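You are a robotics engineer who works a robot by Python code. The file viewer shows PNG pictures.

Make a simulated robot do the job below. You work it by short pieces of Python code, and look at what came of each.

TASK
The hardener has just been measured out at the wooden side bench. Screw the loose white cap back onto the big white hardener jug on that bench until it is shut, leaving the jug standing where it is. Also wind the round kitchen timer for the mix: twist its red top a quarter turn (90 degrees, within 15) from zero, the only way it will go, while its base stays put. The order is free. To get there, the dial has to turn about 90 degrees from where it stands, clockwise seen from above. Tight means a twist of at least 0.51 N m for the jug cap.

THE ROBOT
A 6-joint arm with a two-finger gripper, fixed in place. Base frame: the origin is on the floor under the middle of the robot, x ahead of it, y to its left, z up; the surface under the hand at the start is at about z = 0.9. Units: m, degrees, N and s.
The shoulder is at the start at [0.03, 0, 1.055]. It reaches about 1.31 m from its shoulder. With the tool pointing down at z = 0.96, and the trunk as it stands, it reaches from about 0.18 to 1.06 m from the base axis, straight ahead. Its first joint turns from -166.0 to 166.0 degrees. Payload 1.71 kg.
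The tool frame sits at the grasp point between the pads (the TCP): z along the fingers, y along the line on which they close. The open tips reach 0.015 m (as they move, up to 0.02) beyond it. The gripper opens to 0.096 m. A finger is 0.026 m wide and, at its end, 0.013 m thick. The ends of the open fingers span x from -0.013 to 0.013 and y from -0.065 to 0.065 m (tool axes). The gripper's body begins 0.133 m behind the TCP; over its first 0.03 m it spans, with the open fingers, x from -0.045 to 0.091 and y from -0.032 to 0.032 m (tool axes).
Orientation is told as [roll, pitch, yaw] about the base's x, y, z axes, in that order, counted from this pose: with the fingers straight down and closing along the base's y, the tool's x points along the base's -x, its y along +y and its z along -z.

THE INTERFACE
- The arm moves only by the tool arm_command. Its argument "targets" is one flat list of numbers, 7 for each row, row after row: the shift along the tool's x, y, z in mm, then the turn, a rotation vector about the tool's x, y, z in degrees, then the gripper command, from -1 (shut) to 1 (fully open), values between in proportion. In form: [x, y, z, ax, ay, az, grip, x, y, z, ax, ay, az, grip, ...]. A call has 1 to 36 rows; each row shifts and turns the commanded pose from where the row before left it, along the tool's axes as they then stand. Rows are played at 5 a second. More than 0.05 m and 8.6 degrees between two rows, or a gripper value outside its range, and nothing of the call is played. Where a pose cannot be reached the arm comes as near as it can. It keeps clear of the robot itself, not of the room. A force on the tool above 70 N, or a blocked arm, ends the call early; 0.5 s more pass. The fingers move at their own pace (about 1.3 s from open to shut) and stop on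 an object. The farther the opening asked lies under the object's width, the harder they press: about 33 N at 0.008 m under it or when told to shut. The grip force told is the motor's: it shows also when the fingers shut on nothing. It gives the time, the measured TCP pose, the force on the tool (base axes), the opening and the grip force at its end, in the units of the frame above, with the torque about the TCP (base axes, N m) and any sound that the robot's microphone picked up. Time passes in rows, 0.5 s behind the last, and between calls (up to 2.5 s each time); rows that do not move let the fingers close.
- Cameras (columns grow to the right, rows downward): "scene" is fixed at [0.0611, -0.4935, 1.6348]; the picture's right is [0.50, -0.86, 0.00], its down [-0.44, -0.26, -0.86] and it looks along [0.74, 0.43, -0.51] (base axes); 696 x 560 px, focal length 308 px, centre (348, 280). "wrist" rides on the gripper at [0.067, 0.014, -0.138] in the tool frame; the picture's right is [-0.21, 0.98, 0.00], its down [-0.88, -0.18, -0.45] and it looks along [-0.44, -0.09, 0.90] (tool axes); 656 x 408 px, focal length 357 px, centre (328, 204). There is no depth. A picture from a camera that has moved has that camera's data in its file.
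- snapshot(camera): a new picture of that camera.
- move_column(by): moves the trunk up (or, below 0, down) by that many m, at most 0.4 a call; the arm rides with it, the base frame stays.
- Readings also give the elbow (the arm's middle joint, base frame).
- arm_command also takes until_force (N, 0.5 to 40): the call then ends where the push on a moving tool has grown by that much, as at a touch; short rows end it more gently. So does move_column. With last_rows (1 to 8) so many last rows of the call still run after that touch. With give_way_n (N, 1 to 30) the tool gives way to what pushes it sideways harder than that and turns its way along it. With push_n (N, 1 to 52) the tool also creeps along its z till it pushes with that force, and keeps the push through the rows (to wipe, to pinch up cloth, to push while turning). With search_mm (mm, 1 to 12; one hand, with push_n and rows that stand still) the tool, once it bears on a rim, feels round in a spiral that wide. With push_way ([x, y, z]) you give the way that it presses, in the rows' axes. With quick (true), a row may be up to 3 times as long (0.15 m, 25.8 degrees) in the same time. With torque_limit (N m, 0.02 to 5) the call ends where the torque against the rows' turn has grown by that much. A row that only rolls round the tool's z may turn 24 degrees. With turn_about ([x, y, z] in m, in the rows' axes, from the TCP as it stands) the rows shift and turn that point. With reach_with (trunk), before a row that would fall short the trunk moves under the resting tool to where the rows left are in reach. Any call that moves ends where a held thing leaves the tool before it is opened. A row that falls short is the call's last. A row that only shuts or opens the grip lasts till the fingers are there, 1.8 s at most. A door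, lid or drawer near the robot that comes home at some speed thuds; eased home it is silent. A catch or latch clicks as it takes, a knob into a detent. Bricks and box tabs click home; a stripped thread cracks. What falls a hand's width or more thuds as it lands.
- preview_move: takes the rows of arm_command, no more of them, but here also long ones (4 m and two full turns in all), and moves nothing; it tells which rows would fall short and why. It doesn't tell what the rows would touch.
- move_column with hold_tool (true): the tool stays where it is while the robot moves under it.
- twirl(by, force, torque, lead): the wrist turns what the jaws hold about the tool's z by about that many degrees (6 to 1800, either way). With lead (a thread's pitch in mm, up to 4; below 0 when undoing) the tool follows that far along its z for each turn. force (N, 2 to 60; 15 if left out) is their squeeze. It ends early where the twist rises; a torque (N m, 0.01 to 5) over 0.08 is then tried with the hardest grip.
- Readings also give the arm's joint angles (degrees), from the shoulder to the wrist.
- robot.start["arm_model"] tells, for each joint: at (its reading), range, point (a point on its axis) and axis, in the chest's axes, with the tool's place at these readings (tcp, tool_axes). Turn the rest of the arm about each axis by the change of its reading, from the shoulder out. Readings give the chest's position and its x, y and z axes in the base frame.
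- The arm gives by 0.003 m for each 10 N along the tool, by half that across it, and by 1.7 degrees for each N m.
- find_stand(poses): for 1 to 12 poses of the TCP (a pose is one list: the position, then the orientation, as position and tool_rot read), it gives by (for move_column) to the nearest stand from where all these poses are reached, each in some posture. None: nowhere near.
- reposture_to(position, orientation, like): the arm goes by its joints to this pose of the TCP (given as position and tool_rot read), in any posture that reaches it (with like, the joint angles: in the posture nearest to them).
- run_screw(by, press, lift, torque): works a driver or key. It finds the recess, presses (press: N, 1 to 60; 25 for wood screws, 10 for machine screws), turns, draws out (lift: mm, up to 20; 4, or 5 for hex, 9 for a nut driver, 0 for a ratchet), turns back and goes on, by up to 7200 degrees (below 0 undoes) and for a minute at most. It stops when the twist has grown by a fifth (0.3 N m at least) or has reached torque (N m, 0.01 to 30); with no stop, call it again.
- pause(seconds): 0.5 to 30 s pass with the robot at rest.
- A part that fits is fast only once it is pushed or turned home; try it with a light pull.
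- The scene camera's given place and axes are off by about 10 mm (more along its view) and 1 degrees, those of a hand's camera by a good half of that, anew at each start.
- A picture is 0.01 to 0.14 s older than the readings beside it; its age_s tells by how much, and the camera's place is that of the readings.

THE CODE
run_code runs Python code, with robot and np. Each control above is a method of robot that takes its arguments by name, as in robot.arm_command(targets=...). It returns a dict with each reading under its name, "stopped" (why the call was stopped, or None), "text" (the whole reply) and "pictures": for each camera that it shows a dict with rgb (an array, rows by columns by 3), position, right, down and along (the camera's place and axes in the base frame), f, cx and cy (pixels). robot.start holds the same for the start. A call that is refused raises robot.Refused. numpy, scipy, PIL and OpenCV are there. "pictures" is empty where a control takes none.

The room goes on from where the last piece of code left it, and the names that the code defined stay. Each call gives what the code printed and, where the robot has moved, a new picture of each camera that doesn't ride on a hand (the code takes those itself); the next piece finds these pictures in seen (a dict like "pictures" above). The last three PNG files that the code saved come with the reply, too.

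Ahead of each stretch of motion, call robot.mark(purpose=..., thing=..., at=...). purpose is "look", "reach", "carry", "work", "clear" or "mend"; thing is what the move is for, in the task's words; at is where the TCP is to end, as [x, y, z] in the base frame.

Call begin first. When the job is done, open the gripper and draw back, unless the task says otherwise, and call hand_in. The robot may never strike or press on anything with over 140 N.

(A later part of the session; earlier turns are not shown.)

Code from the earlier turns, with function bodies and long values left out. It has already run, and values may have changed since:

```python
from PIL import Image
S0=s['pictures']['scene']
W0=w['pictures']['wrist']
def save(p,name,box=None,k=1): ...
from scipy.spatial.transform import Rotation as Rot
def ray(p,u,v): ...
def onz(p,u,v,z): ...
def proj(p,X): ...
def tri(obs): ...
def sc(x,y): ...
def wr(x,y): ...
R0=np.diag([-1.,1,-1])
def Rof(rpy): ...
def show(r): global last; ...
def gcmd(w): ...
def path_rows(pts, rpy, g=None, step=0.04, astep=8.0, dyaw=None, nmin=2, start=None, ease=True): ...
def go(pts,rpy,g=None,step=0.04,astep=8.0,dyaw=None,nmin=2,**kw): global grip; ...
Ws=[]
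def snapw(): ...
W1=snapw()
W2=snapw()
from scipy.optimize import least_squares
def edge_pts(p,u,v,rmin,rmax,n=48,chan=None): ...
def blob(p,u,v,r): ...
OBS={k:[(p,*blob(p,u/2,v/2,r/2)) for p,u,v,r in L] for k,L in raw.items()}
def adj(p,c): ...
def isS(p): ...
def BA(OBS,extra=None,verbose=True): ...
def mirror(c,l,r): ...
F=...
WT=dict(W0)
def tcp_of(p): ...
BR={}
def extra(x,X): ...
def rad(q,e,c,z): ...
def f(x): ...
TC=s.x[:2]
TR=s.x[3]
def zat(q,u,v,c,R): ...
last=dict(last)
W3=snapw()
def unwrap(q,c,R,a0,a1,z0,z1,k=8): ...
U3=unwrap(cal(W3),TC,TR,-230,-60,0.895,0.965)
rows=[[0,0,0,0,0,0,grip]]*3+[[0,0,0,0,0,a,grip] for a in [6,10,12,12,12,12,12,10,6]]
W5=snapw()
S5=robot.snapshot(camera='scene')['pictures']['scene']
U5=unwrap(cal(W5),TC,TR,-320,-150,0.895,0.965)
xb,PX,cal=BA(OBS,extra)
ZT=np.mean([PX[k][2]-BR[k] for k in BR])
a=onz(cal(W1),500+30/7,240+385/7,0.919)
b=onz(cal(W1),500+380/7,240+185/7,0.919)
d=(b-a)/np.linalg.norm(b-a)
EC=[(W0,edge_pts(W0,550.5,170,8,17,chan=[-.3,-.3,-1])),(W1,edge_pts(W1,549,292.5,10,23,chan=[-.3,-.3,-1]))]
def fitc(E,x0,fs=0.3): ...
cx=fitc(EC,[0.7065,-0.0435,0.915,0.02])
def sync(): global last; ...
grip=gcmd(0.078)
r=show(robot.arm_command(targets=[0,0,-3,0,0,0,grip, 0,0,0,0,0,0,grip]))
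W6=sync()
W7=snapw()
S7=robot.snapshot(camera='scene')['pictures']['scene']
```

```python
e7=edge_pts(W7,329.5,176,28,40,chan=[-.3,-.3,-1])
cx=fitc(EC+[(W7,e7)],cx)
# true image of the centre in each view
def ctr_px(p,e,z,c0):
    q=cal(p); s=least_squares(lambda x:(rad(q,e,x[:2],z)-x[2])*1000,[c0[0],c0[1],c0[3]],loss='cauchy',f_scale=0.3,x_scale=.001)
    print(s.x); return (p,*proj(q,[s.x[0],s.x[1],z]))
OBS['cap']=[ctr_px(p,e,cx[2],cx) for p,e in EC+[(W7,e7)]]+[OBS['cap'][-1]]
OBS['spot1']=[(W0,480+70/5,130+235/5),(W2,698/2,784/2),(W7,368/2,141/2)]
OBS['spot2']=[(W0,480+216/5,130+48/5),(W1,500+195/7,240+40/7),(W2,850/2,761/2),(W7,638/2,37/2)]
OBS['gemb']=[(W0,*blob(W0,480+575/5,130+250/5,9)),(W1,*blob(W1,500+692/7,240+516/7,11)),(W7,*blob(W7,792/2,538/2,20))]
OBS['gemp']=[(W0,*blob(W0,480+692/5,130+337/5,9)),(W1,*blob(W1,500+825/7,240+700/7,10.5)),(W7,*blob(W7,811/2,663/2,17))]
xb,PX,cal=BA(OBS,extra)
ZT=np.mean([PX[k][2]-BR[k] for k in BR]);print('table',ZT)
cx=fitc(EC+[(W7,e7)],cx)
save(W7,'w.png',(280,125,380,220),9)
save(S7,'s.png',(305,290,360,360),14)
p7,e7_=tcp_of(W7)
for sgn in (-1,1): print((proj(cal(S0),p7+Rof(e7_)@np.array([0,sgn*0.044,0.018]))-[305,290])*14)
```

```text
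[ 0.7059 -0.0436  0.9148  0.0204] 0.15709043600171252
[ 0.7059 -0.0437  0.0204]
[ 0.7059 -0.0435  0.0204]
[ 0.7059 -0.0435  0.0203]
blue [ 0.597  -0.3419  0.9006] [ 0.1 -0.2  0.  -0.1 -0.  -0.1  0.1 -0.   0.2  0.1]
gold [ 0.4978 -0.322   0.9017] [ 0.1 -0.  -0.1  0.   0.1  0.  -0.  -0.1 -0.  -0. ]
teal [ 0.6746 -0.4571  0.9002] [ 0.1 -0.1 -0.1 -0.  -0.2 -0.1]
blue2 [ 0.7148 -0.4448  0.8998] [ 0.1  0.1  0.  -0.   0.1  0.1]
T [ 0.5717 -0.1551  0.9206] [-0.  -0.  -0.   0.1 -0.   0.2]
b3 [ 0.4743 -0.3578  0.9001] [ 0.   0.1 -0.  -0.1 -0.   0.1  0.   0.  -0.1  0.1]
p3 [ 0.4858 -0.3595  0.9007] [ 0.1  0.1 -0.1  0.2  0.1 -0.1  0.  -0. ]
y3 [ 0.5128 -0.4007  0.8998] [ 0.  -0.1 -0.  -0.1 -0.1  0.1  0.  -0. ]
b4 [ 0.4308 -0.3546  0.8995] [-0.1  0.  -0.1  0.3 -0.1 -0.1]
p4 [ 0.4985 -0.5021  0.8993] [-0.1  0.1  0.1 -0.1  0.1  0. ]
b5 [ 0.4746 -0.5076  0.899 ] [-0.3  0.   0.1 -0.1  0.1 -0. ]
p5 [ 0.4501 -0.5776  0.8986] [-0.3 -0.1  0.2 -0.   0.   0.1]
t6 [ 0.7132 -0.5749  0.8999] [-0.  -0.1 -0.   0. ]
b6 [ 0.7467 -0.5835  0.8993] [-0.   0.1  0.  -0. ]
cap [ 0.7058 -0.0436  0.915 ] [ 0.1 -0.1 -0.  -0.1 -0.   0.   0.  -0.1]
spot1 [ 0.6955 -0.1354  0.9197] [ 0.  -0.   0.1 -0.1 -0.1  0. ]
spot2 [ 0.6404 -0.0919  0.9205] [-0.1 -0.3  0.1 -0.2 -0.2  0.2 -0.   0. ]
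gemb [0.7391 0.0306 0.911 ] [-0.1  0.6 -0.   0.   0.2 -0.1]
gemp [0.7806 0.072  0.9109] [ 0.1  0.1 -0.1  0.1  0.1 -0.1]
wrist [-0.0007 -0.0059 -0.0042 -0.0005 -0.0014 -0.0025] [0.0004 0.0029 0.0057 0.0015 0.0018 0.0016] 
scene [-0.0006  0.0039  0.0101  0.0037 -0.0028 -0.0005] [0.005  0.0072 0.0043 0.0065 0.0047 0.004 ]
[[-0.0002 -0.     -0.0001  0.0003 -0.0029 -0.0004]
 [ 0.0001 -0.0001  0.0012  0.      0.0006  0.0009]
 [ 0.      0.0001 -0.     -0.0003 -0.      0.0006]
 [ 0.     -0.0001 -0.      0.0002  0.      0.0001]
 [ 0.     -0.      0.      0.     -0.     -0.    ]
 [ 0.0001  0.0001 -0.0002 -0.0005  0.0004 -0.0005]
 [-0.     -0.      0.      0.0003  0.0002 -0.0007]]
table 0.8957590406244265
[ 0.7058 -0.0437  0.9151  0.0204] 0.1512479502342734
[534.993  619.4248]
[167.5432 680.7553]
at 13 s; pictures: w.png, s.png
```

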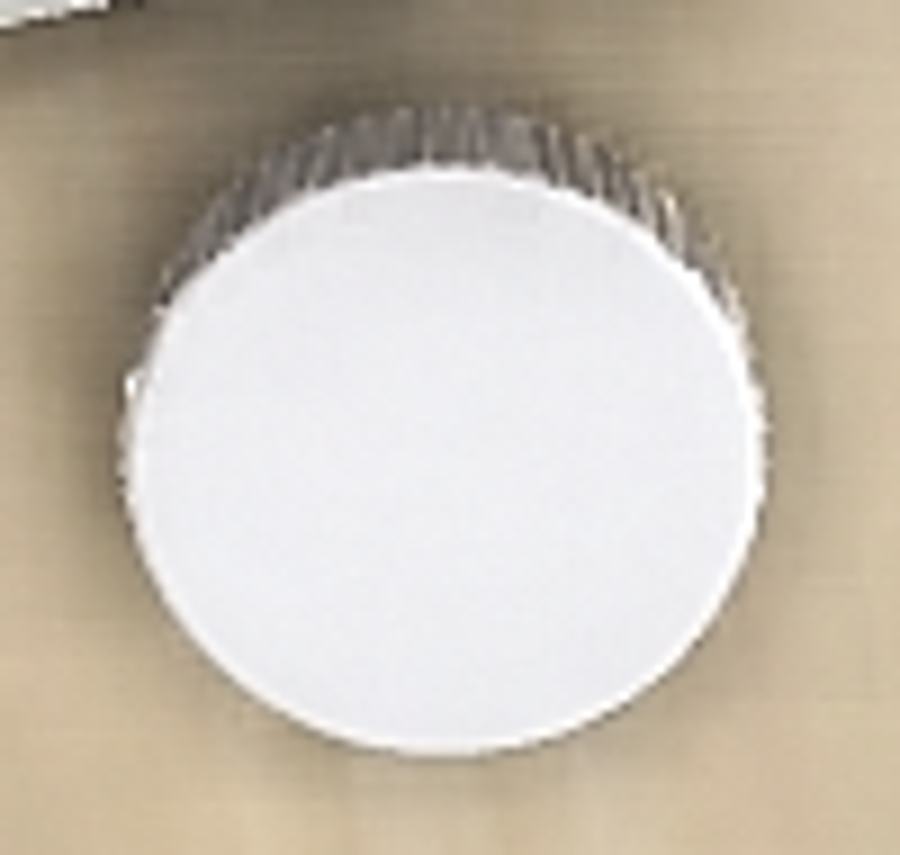

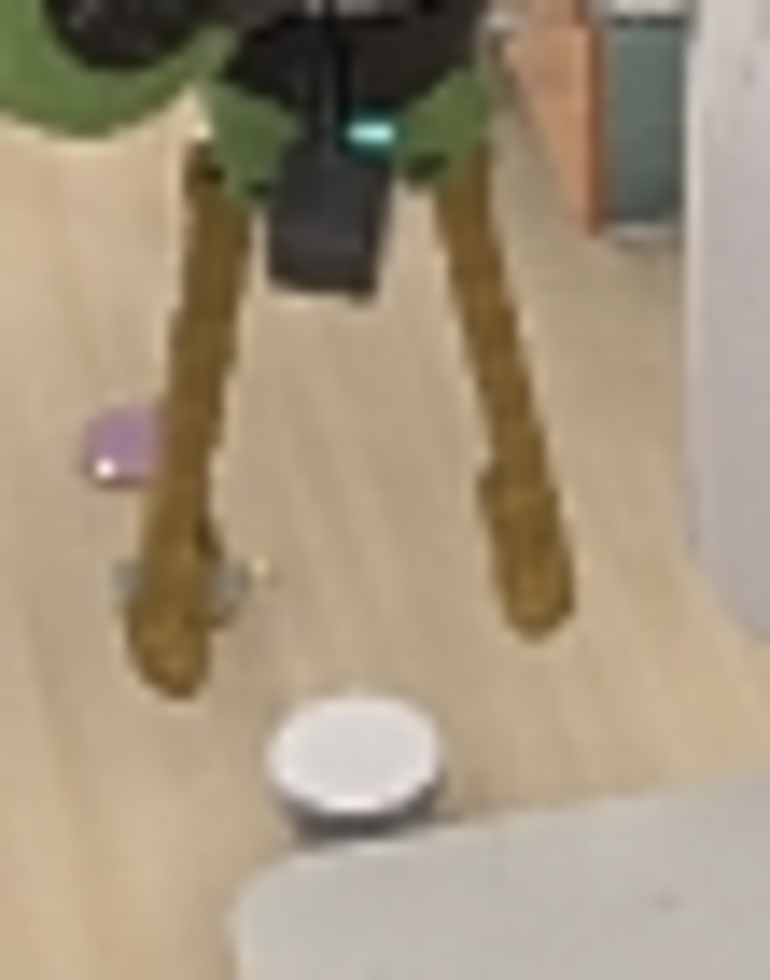

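```python
for p in Ws:
    Rt=Rof(p['rpy']); print(Rt.T@(p['position']-p['tcp']),Rt.T@p['right'],Rt.T@p['along'])
for i in range(3):
    q=robot.snapshot(camera='wrist'); print(q['text'],q['pictures']['wrist']['position'],q['pictures']['wrist']['along'])
print(W7['position'])
print(zat(cal(W7),280+450/9,125+105/9,cx[:2],0.021))
```

```text
[ 0.0673  0.0152 -0.1377] [-0.2057  0.9787 -0.0006] [-0.4375 -0.0913  0.8945]
[ 0.067   0.0145 -0.1389] [-0.2061  0.9785  0.0015] [-0.4341 -0.0928  0.8961]
[ 0.0682  0.0139 -0.1374] [-0.2054  0.9786 -0.0027] [-0.4365 -0.0891  0.8953]
[ 0.0671  0.0142 -0.1382] [-0.2063  0.9784  0.0008] [-0.4345 -0.0924  0.8959]
[ 0.0678  0.0154 -0.138 ] [-0.2055  0.9787  0.0007] [-0.4338 -0.0918  0.8964]
[ 0.0687  0.0139 -0.1367] [-0.2061  0.9785 -0.0008] [-0.4369 -0.0912  0.8949]
[ 0.0691  0.0139 -0.1373] [-0.2067  0.9785 -0.0011] [-0.4353 -0.0909  0.8957]
taken [ 0.6458 -0.0825  1.1042] [ 0.3767  0.2449 -0.8934]
taken [ 0.6458 -0.0825  1.1042] [ 0.3767  0.2449 -0.8934]
taken [ 0.6458 -0.0825  1.1042] [ 0.3767  0.2449 -0.8934]
[ 0.6458 -0.0825  1.1042]
[ 0.688  -0.0547  0.9044]
at 13 s; pictures: none, as the robot has not moved
```

```python
Ms=[];ps=[]
for p in Ws:
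    Rt=Rof(p['rpy']); ps.append(Rt.T@(p['position']-p['tcp'])); Ms.append(Rt.T@np.array([p['right'],p['down'],p['along']]).T)
WT['position']=np.array([0.0674,0.0143,-0.1378]); WT['right'],WT['down'],WT['along']=Rot.from_matrix(np.array(Ms)).mean().as_matrix().T
import inspect
PV=np.array([.0005]*3+[.002]*3)
def BA(OBS,extra=None,verbose=True):
    names=list(OBS); X0=np.concatenate([tri(OBS[k])[0] for k in names]); nv=len(Ws)
    idx={id(p):i for i,p in enumerate(Ws)}
    def cam(p,x): return adj(p,x[6:12]) if isS(p) else adj(p,x[:6]+x[12+6*idx[id(p)]:18+6*idx[id(p)]])
    def f(x,det=False):
        res=[x[:3]/0.0035,x[3:6]/0.007,x[6:9]/0.01,x[9:12]/0.015,(x[12:12+6*nv].reshape(-1,6)/PV).ravel()]
        X=x[12+6*nv:].reshape(-1,3); cs={}
        for k,Xk in zip(names,X):
            rr=[]
            for p,u,v in OBS[k]:
                if id(p) not in cs: cs[id(p)]=cam(p,x)
                rr.append(proj(cs[id(p)],Xk)-[u,v])
            if det: print(k,Xk,np.round(np.ravel(rr),1))
            res.append(np.ravel(rr)/0.25)
        if extra: res.append(extra(x,dict(zip(names,X))))
        return np.concatenate(res)
    s=least_squares(f,np.r_[np.zeros(12+6*nv),X0],loss='soft_l1',f_scale=2,x_scale=0.001)
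    if verbose: f(s.x,True)
    C=np.linalg.inv(s.jac.T@s.jac); sd=np.sqrt(np.diag(C))
    print('wrist',s.x[:6],sd[:6],'\nscene',s.x[6:12],sd[6:12]); 
    if verbose: print(s.x[12:12+6*nv].reshape(-1,6))
    return s.x,dict(zip(names,s.x[12+6*nv:].reshape(-1,3))),(lambda p: cam(p,s.x) if isS(p) or id(p) in idx else adj(p,s.x[:6]))
def extra(x,X):
    zs=np.array([X[k][2]-0.15*BR[k] for k in BR]); 
    out=[(zs-zs.mean())/0.0005]
    ms=[mirror(x[:6],l,r) for l,r in F]
    out+= [np.ravel(m[1])/0.8 for m in ms]
    out.append([(ms[0][0][0]+ms[2][0][0])/0.004])
    return np.concatenate(out)
xb,PX,cal=BA(OBS,extra)
ZT=np.mean([PX[k][2]-.15*BR[k] for k in BR]);print('table',ZT)
cx=fitc(EC+[(W7,e7)],cx)
def tcp_cal(p):
    q=cal(p); T=adj(WT,xb[:6])
    M=np.array([q['right'],q['down'],q['along']]).T; Mt=np.array([T['right'],T['down'],T['along']]).T
    R=Rot.from_matrix(M@Mt.T).as_matrix()
    return np.array(q['position'])-R@T['position'], Rot.from_matrix(R@R0).as_euler('xyz',degrees=True)
for p in Ws: print(tcp_cal(p),p['tcp'],p['rpy'])
print(adj(WT,xb[:6])['position'])
```

```text
blue [ 0.5969 -0.3417  0.9004] [ 0.  -0.1 -0.  -0.  -0.  -0.1  0.1 -0.1  0.1  0. ]
gold [ 0.4977 -0.3217  0.9005] [ 0.1 -0.  -0.   0.   0.   0.  -0.   0.  -0.1 -0. ]
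teal [ 0.6746 -0.457   0.9002] [ 0.  -0.  -0.  -0.  -0.1 -0.1]
blue2 [ 0.7144 -0.4445  0.9003] [ 0.1  0.1  0.  -0.   0.   0. ]
T [ 0.5714 -0.1549  0.9205] [-0.   0.   0.   0.   0.   0.2]
b3 [ 0.4741 -0.3576  0.9002] [ 0.   0.  -0.  -0.2 -0.   0.1  0.   0.  -0.   0. ]
p3 [ 0.4856 -0.3593  0.9003] [ 0.   0.1 -0.   0.2  0.1 -0.1  0.  -0. ]
y3 [ 0.5125 -0.4004  0.9002] [ 0.  -0.1 -0.  -0.1 -0.1  0.1 -0.   0. ]
b4 [ 0.4306 -0.3544  0.8999] [-0.  -0.  -0.1  0.2 -0.1 -0.1]
p4 [ 0.4983 -0.5016  0.9002] [-0.   0.1  0.  -0.   0.  -0. ]
b5 [ 0.4744 -0.507   0.9001] [-0.1  0.   0.1 -0.1  0.   0. ]
p5 [ 0.45   -0.5767  0.9   ] [-0.1 -0.1  0.1  0.  -0.   0. ]
t6 [ 0.7131 -0.5746  0.9002] [-0. -0.  0.  0.]
b6 [ 0.7463 -0.5829  0.9002] [-0.  0.  0. -0.]
cap [ 0.7053 -0.0434  0.915 ] [ 0.1 -0.1 -0.  -0.  -0.   0.   0.1 -0.1]
spot1 [ 0.6951 -0.1352  0.9198] [ 0.   0.   0.2 -0.1 -0.1  0. ]
spot2 [ 0.6399 -0.0918  0.9206] [-0.2 -0.2  0.1 -0.1 -0.1  0.1  0.   0. ]
gemb [0.7382 0.0306 0.911 ] [-0.1  0.5  0.  -0.   0.1 -0.1]
gemp [0.7797 0.0721 0.9108] [ 0.2 -0.  -0.1  0.1 -0.  -0.1]
wrist [ 0.     -0.0062 -0.0042 -0.0008 -0.0028 -0.004 ] [0.0005 0.002  0.0038 0.0018 0.002  0.0023] 
scene [-0.0019  0.0062  0.0093  0.0059 -0.0024 -0.0025] [0.0044 0.0059 0.0032 0.0055 0.0044 0.0036]
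[[-0.0002 -0.0001 -0.0003  0.0004 -0.0022  0.0001]
 [-0.0001 -0.0001  0.0011 -0.0001  0.0011  0.0013]
 [-0.0001  0.0002 -0.     -0.0006  0.0001  0.0013]
 [-0.     -0.      0.0001  0.     -0.0002  0.0001]
 [ 0.      0.      0.      0.     -0.      0.    ]
 [-0.     -0.     -0.0007 -0.0007 -0.0006 -0.0009]
 [-0.     -0.      0.      0.001   0.0003 -0.0021]]
table 0.8996042480214091
[ 0.7053 -0.0435  0.9151  0.0203] 0.14831126369342293
(array([ 0.5019, -0.3664,  1.3206]), array([-0.2108,  0.1128, -0.0405])) [ 0.5018 -0.3667  1.3203] [-0.1  0.2  0. ]
(array([ 0.5202, -0.3091,  1.0996]), array([-0.1055, -0.3344, 15.0549])) [ 0.5197 -0.3092  1.0996] [-0.1 -0.4 15.1]
(array([ 0.5283, -0.2912,  1.0011]), array([ 0.2574,  0.1994, 49.9712])) [ 0.5284 -0.2908  1.0013] [ 0.1  0.3 50. ]
(array([ 0.524 , -0.2899,  0.957 ]), array([ 0.0382, -0.1337, 49.9689])) [ 0.5236 -0.2898  0.9567] [ 0.1 -0.2 50. ]
(array([ 0.5247, -0.2897,  0.9579]), array([ 0.0644,  0.0161, 50.0247])) [ 0.526  -0.2898  0.9578] [ 0.1 -0.1 50. ]
(array([ 0.524 , -0.2915,  0.9571]), array([ -0.1504,  -0.1178, -41.9738])) [ 0.5253 -0.2921  0.9574] [ -0.1   0.  -42. ]
(array([ 0.7041, -0.0447,  0.9666]), array([ 0.0244, -0.2289, 44.7746])) [ 0.7052 -0.0433  0.9673] [ 0.  -0.3 44.7]
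[ 0.0747  0.0158 -0.1388]
at 13 s; pictures: none, as the robot has not moved
```

```python
p,e=tcp_cal(W7); last=dict(last); last['position']=p; last['tool_rot']=e
robot.mark(purpose='reach',thing='white cap',at=[0.7053,-0.0435,0.921])
go([[0.7053,-0.0435,0.94],[0.7053,-0.0435,0.921]],[0,0,45],g=gcmd(0.058),step=0.016)
W8=snapw(); save(W8,'w.png',(220,120,440,300),5); print(tcp_of(W8))
def cap_in_tool(p,u,v,r0,r1,R=0.0204):
    e=edge_pts(p,u,v,r0,r1,n=72,chan=[-.3,-.3,-1]); T=adj(WT,xb[:6])
    s=least_squares(lambda x:(rad(T,e,x[:2],x[2])-R)*1000,[0,0,0.006],loss='cauchy',f_scale=0.2,x_scale=.001)
    print('cap in tool',s.x*1000,np.median(abs(s.fun))); return s.x
u,v=proj(adj(WT,xb[:6]),[0,0,0.006]); print(u,v)
cap_in_tool(W8,u,v,34,52)
```

```text
{'stopped': None, 'time_s': 14.4, 'position': [0.7075, -0.0435, 0.9209], 'tool_rot': [0.0, -0.1, 44.9], 'wrist_force': [0.4, -0.7, -0.1], 'moment': [-0.02, -0.02, -0.01], 'gripper_width': 0.0577, 'finger_force': 0.0, 'joint angles': [3.8, 26.6, 0.0, 133.3, 0.1, 88.9, -48.8]}
(array([ 0.7055, -0.043 ,  0.921 ]), array([-0.147 , -0.0572, 44.9476]))
328.58796289398094 212.29088075730158
cap in tool [-0.7832  0.2915  8.2021] 0.08506833439721889
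at 14 s; pictures: scene, w.png
```

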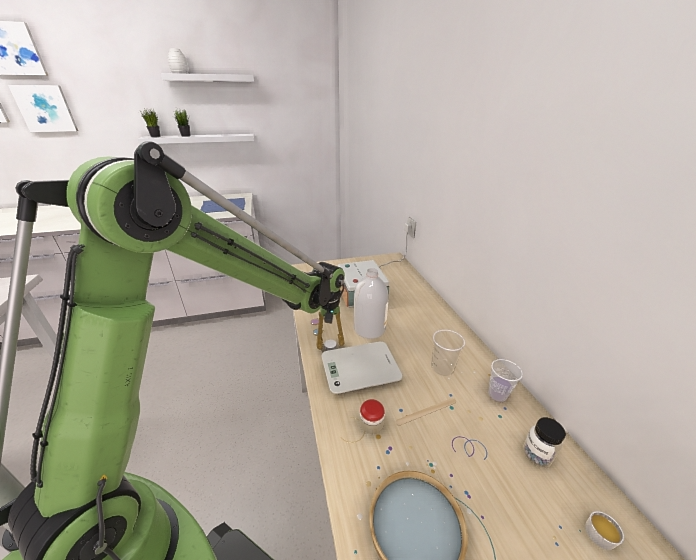

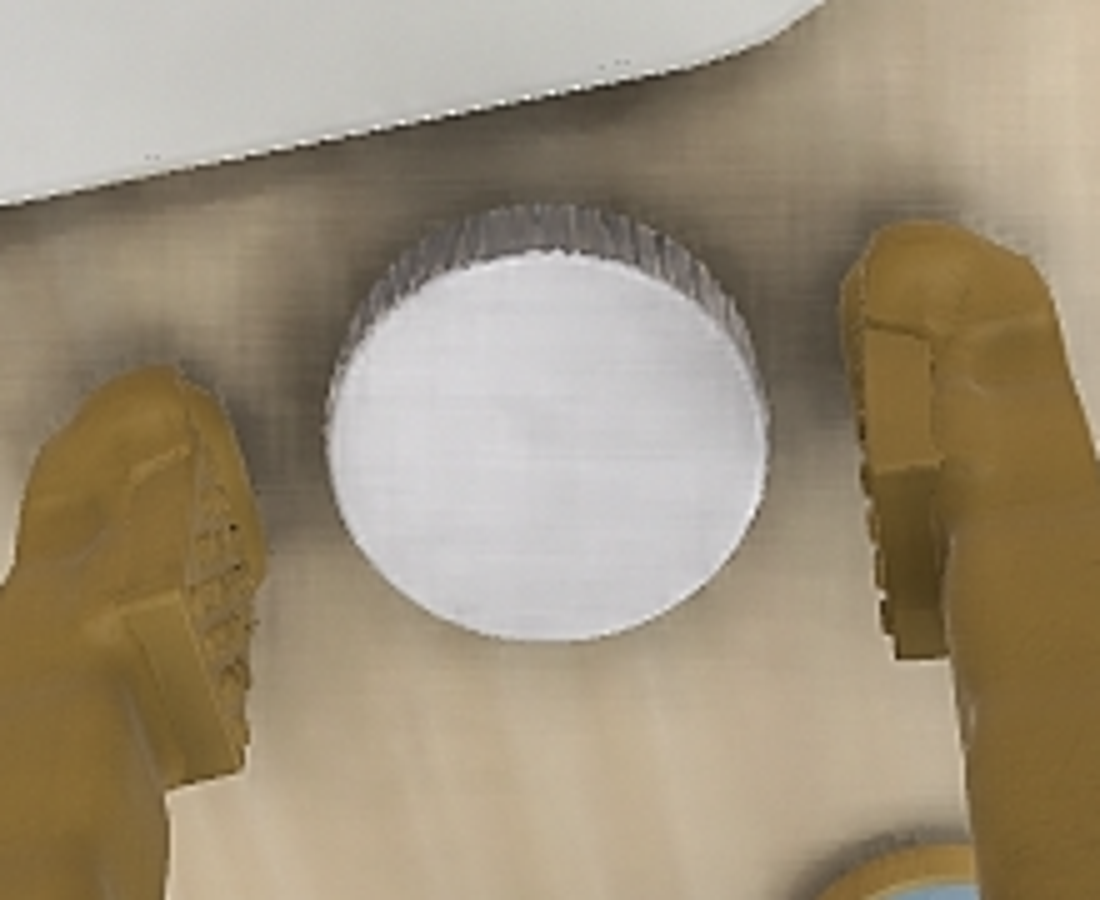

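```python
grip=-1.0
r=show(robot.arm_command(targets=[0,0,0,0,0,0,grip]))
W9=snapw(); save(W9,'w.png',(220,120,440,300),5); print(tcp_of(W9))
cap_in_tool(W9,u,v,34,52,0.0201)
mouth=tri([(cal(S0),*sc(462,153)[1:]),(cal(W0),480+521/5,130+1138/5)]);print(mouth)
```

```text
{'stopped': None, 'time_s': 15.8, 'position': [0.7078, -0.0439, 0.9209], 'tool_rot': [0.1, 0.0, 45.0], 'wrist_force': [0.0, -0.4, 0.5], 'moment': [0.02, 0.04, 0.01], 'gripper_width': 0.0412, 'finger_force': 31.8, 'joint angles': [3.8, 26.7, 0.0, 133.2, 0.1, 89.2, -48.8]}
(array([ 0.7063, -0.0433,  0.9212]), array([ 0.0728,  0.1153, 45.047 ]))
cap in tool [-0.3548  0.341   5.7327] 0.09948015316571003
(array([ 0.8444, -0.1204,  1.1506]), [array([-0., -0.]), array([-0.1, -0. ])])
at 16 s; pictures: scene, w.png
```

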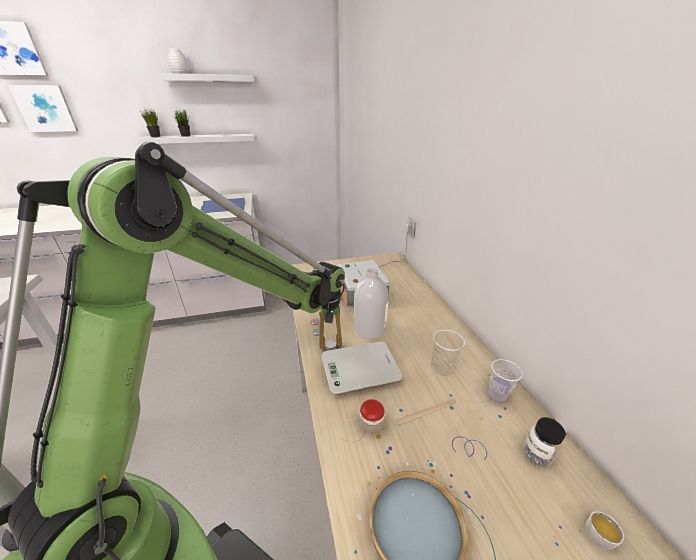

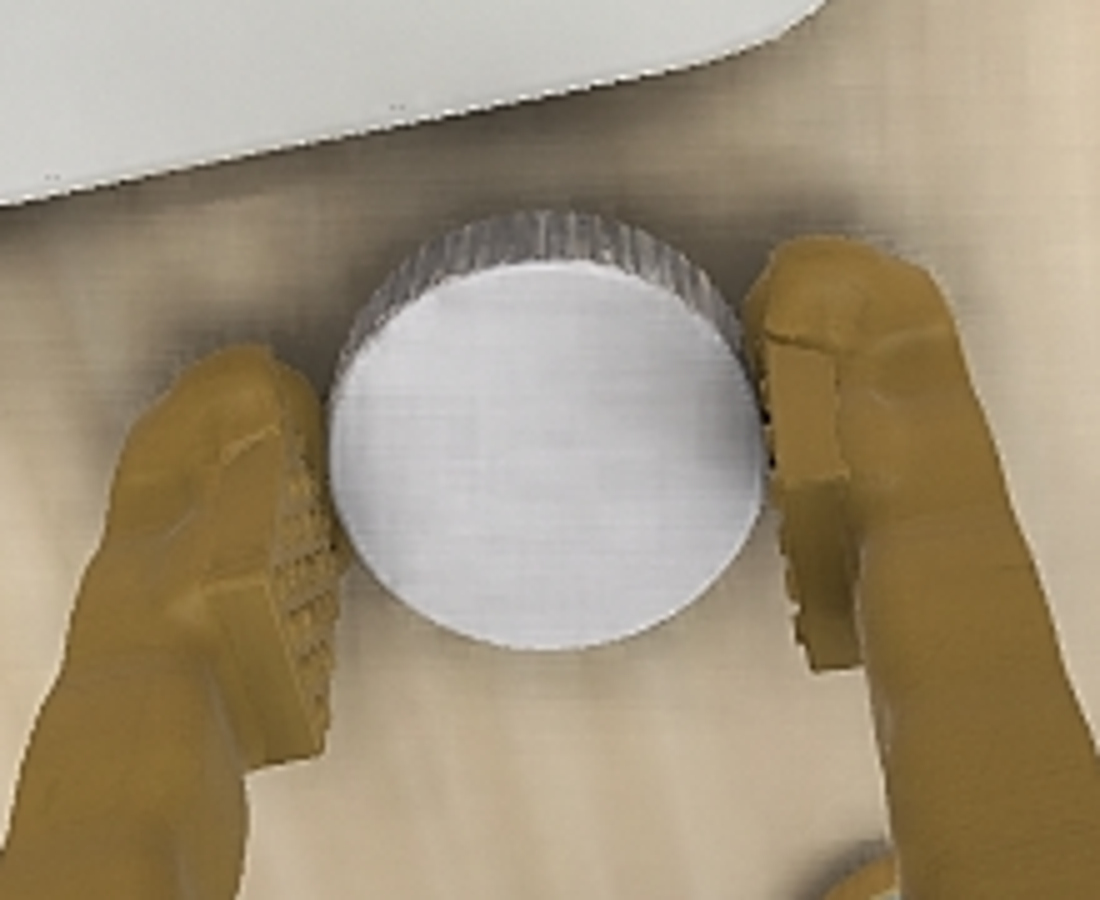

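```python
last=dict(last); last['position']=[0.7060,-0.0434,0.921]; last['tool_rot']=[0,0,45]
P=[[0.705,-0.043,1.10],[0.705,-0.043,1.25],[0.805,-0.099,1.215]]
rows=path_rows(P,[0,0,156],step=0.045,astep=8.4)
print(len(rows),robot.preview_move(targets=[float(x) for x in rows.ravel()]+[45,0,55,0,0,0,-1, 0,0,0,0,0,165,-1, 0,0,0,0,0,165,-1])['text'])
robot.mark(purpose='carry',thing='white cap',at=[0.8444,-0.1204,1.162])
go(P,[0,0,156],step=0.045,astep=8.4)
W10=snapw(); save(W10,'w.png',None,2); print(tcp_of(W10))
cap_in_tool(W10,u,v,40,48,0.0201)
```

```text
15 every row is in reach
{'stopped': None, 'time_s': 19.3, 'position': [0.8048, -0.0988, 1.2154], 'tool_rot': [0.1, 0.4, 156.3], 'wrist_force': [0.2, 0.6, 0.2], 'moment': [-0.03, 0.02, 0.05], 'gripper_width': 0.0412, 'finger_force': 32.2, 'joint angles': [7.4, 23.2, 0.0, 94.1, 0.0, 88.7, -163.7]}
(array([ 0.8034, -0.097 ,  1.2161]), array([  0.0021,   0.3741, 156.2188]))
cap in tool [1.7462 0.7713 2.7719] 0.8135133568855697
at 19 s; pictures: scene, w.png
```

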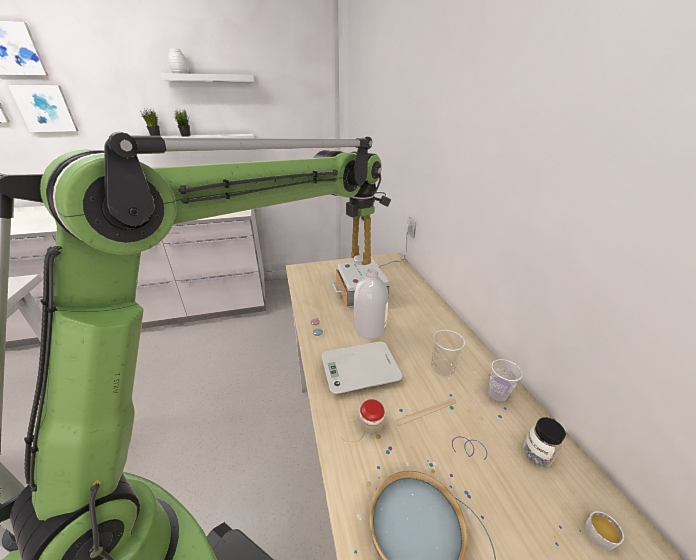

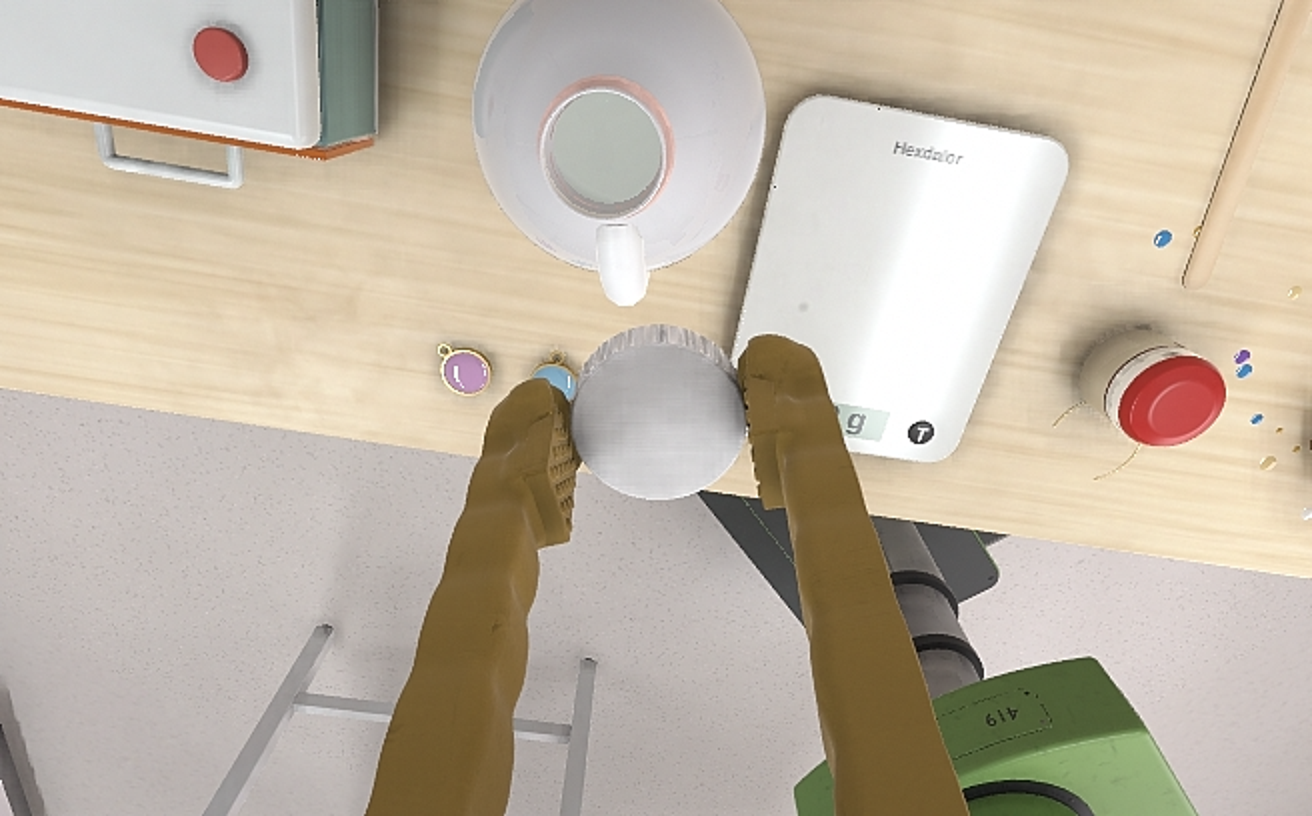

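```python
save(W10,'w.png',(260,28,350,118),10)
a=Image.fromarray(np.asarray(W9['rgb']).astype('uint8')).crop((270,150,390,260)).resize((720,660),Image.BICUBIC)
b=Image.fromarray(np.asarray(W10['rgb']).astype('uint8')).crop((270,150,390,260)).resize((720,660),Image.BICUBIC)
Image.fromarray(np.hstack([a,b])).save('c.png')
save(W10,'t.png',(525,150,630,235),10)
for k,L in {'blue':[(W10,1163,238,8.5)],'b3':[(W10,1244,371,7)],'p3':[(W10,1242,357,7)],'b4':[(W10,1257,419,5.5)],'T':[(W10,921,432,13)],'gemp':[(W10,465,370,21)]}.items():
    OBS[k]+=[(p,*blob(p,u_/2,v_/2,r/2)) for p,u_,v_,r in L]
OBS['spot1'].append((W10,803/2,307/2))
OBS['red']=[(W0,*blob(W0,480+618/5,130+993/5,6)),(W10,*blob(W10,219/2,54/2,13)),sc(376,204)]
OBS['mouth']=[sc(462,153),(W0,480+521/5,130+1138/5),(W10,604.5/2,151/2)]
xb,PX,cal=BA(OBS,extra)
print(tcp_cal(W10))
```

```text
blue [ 0.5969 -0.3414  0.9013] [-0.  -0.2 -0.1 -0.  -0.  -0.1  0.1 -0.1  0.1  0.1 -0.2  0. ]
gold [ 0.4981 -0.3216  0.9013] [-0.  -0.  -0.   0.   0.1  0.  -0.  -0.  -0.   0. ]
teal [ 0.6746 -0.4563  0.901 ] [-0.  -0.1 -0.   0.  -0.1 -0.1]
blue2 [ 0.7143 -0.4438  0.901 ] [ 0.  0.  0. -0.  0.  0.]
T [ 0.5717 -0.1545  0.9201] [-0.1 -0.   0.   0.1 -0.   0.2 -0.  -0.1]
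b3 [ 0.4746 -0.3574  0.9012] [ 0.   0.1 -0.  -0.1 -0.   0.  -0.   0.   0.  -0.   0.   0. ]
p3 [ 0.486  -0.3591  0.9012] [ 0.   0.1 -0.   0.2  0.1 -0.1  0.  -0.  -0.  -0. ]
y3 [ 0.5129 -0.4     0.9009] [ 0.1 -0.1 -0.  -0.1 -0.   0.1 -0.   0. ]
b4 [ 0.4312 -0.3542  0.9009] [-0.   0.  -0.1  0.2 -0.1 -0.2  0.  -0. ]
p4 [ 0.4989 -0.501   0.901 ] [-0.   0.1  0.  -0.1  0.   0. ]
b5 [ 0.4751 -0.5064  0.9009] [-0.1  0.1  0.1 -0.1  0.   0. ]
p5 [ 0.4508 -0.576   0.9007] [-0.1 -0.   0.1 -0.  -0.   0.1]
t6 [ 0.7131 -0.5734  0.901 ] [ 0.  -0.1 -0.   0. ]
b6 [ 0.7462 -0.5817  0.9009] [ 0.  0. -0. -0.]
cap [ 0.7065 -0.0419  0.913 ] [-0.1 -0.1  0.  -0.  -0.   0.  -0.  -0.1]
spot1 [ 0.696  -0.1342  0.9188] [ 0.1  0.1  0.1 -0.1  0.   0.   0.2 -0.1]
spot2 [ 0.6407 -0.0908  0.9194] [-0.2 -0.3  0.3  0.  -0.2  0.  -0.   0. ]
gemb [0.7403 0.0335 0.9079] [-0.2  0.5  0.  -0.   0.1 -0.1]
gemp [0.7839 0.0773 0.9055] [ 0.3  0.2 -0.2 -0.1 -0.  -0.  -0.   0.2]
red [0.9791 0.0166 1.0008] [ 0.4 -0.1  0.1 -0.2  0.1  0. ]
mouth [ 0.854  -0.1153  1.1439] [ 0.   0.  -0.2  0.1 -0.1  0.1]
wrist [ 0.0001 -0.0055 -0.0036  0.0005 -0.0024 -0.0048] [0.0004 0.0019 0.0036 0.0014 0.0015 0.0019] 
scene [-0.0013  0.0045  0.0113  0.0038 -0.0036 -0.0035] [0.0036 0.0048 0.0026 0.0037 0.0035 0.0027]
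[[-0.0008 -0.     -0.0003 -0.0001 -0.0008  0.0006]
 [ 0.0002 -0.0001  0.0011  0.      0.0005  0.0007]
 [-0.0001  0.0002 -0.0001 -0.0004 -0.0008  0.0008]
 [-0.0002 -0.0001 -0.0001  0.0003 -0.0008 -0.0002]
 [-0.     -0.     -0.      0.     -0.      0.    ]
 [ 0.0001 -0.0001 -0.0013 -0.0012 -0.0008 -0.0011]
 [ 0.0002  0.0002  0.0003 -0.0001  0.0011 -0.0014]
 [-0.     -0.      0.      0.     -0.     -0.    ]
 [ 0.      0.     -0.      0.      0.      0.    ]
 [ 0.0002 -0.0002  0.0003  0.0015  0.001   0.0001]]
(array([ 0.8034, -0.0975,  1.2156]), array([  0.0724,   0.4483, 156.2366]))
at 19 s; pictures: w.png, c.png, t.png
```

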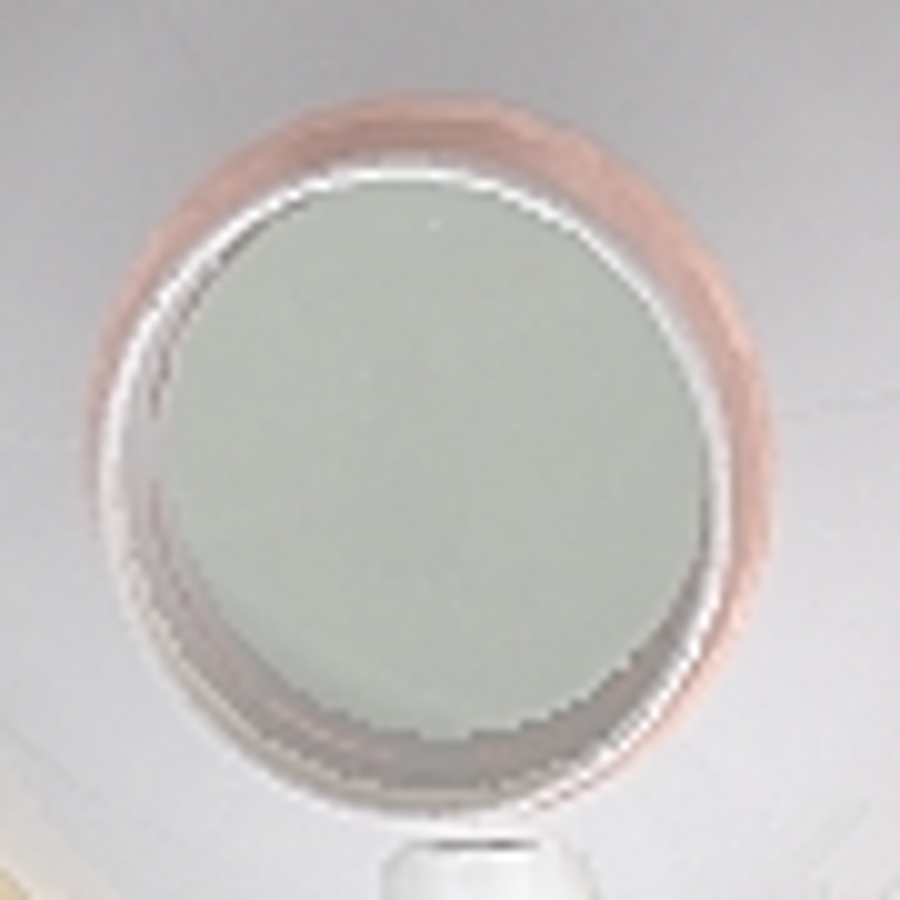

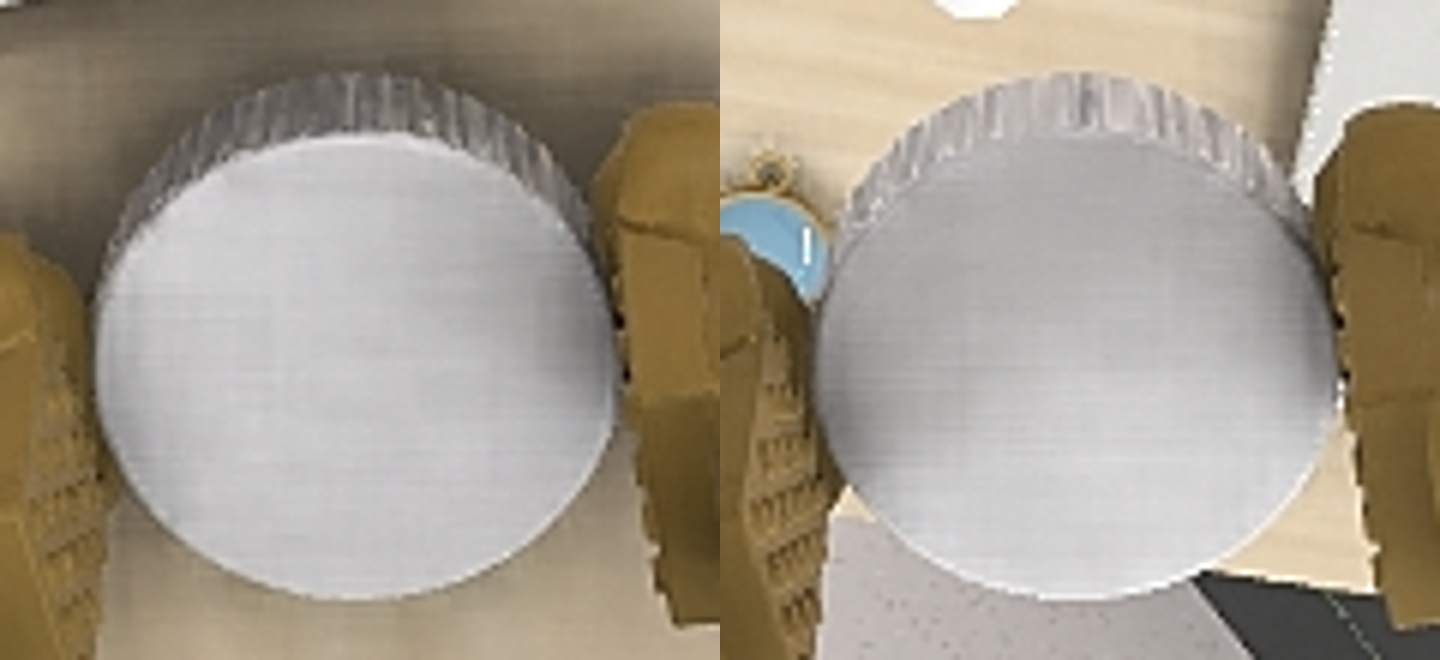

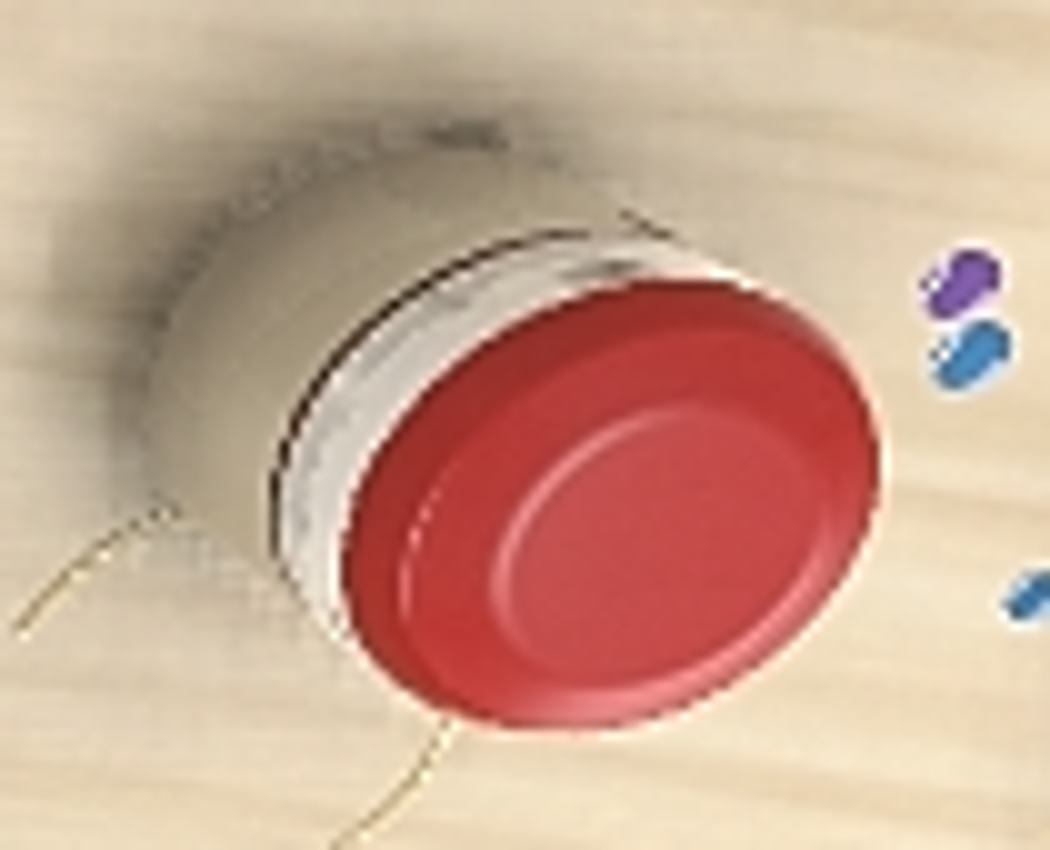

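```python
rim=np.array([(410,174),(250,222),(150,330),(112,460),(135,590),(225,722),(430,800),(600,750),(700,620),(722,490),(690,365),(600,250),(520,200)])/10+[260,28]
zm=PX['mouth'][2]
s=least_squares(lambda x:(rad(cal(W10),rim,x[:2],zm)-x[2])*1000,[0.854,-0.115,0.018],x_scale=.001);print(s.x,s.fun)
M=np.r_[s.x[:2],zm]; MR=s.x[2]
TC2=onz(cal(W10),525+665/10,150+550/10,0.961)[:2];print(TC2)
for a in (-70,-54,-40,-25): print(a,(proj(cal(W10),[TC2[0]+0.0315*np.cos(np.radians(a)),TC2[1]+0.0315*np.sin(np.radians(a)),0.929])-[525,150])*10)
p,e=tcp_cal(W10); last=dict(last); last['position']=p; last['tool_rot']=e
robot.mark(purpose='carry',thing='white cap',at=[float(M[0]),float(M[1]),1.158])
go([[0.845,-0.1125,1.21],[M[0],M[1],1.178]],[0,0,156],step=0.02)
W11=snapw(); save(W11,'w.png',(250,100,410,270),6); print(tcp_of(W11))
Image.fromarray(np.asarray(W11['rgb']).astype('uint8')).resize((1312,816),Image.BICUBIC).save('w2.png')
S11=robot.snapshot(camera='scene')['pictures']['scene']; save(S11,'s.png',(345,240,400,345),9)
```

```text
[ 0.8531 -0.1143  0.0169] [-0.0525 -0.0391  0.1462  0.305   0.0348 -0.1849 -0.3746  0.1071  0.2438
  0.2291  0.0116 -0.2214 -0.2051]
[ 0.5207 -0.291 ]
-70 [706.1239 256.551 ]
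-54 [654.2577 227.6191]
-40 [598.6208 216.1648]
-25 [532.6065 219.2126]
{'stopped': None, 'time_s': 20.8, 'position': [0.8544, -0.1154, 1.178], 'tool_rot': [-0.1, -0.2, 156.0], 'wrist_force': [-0.3, -0.4, 0.1], 'moment': [-0.03, 0.02, 0.01], 'gripper_width': 0.0412, 'finger_force': 31.6, 'joint angles': [8.3, 30.3, 0.0, 95.2, 0.4, 89.3, -164.2]}
(array([ 0.8536, -0.1145,  1.1785]), array([ -0.2233,  -0.2292, 155.9245]))
at 21 s; pictures: scene, w.png, w2.png, s.png
```

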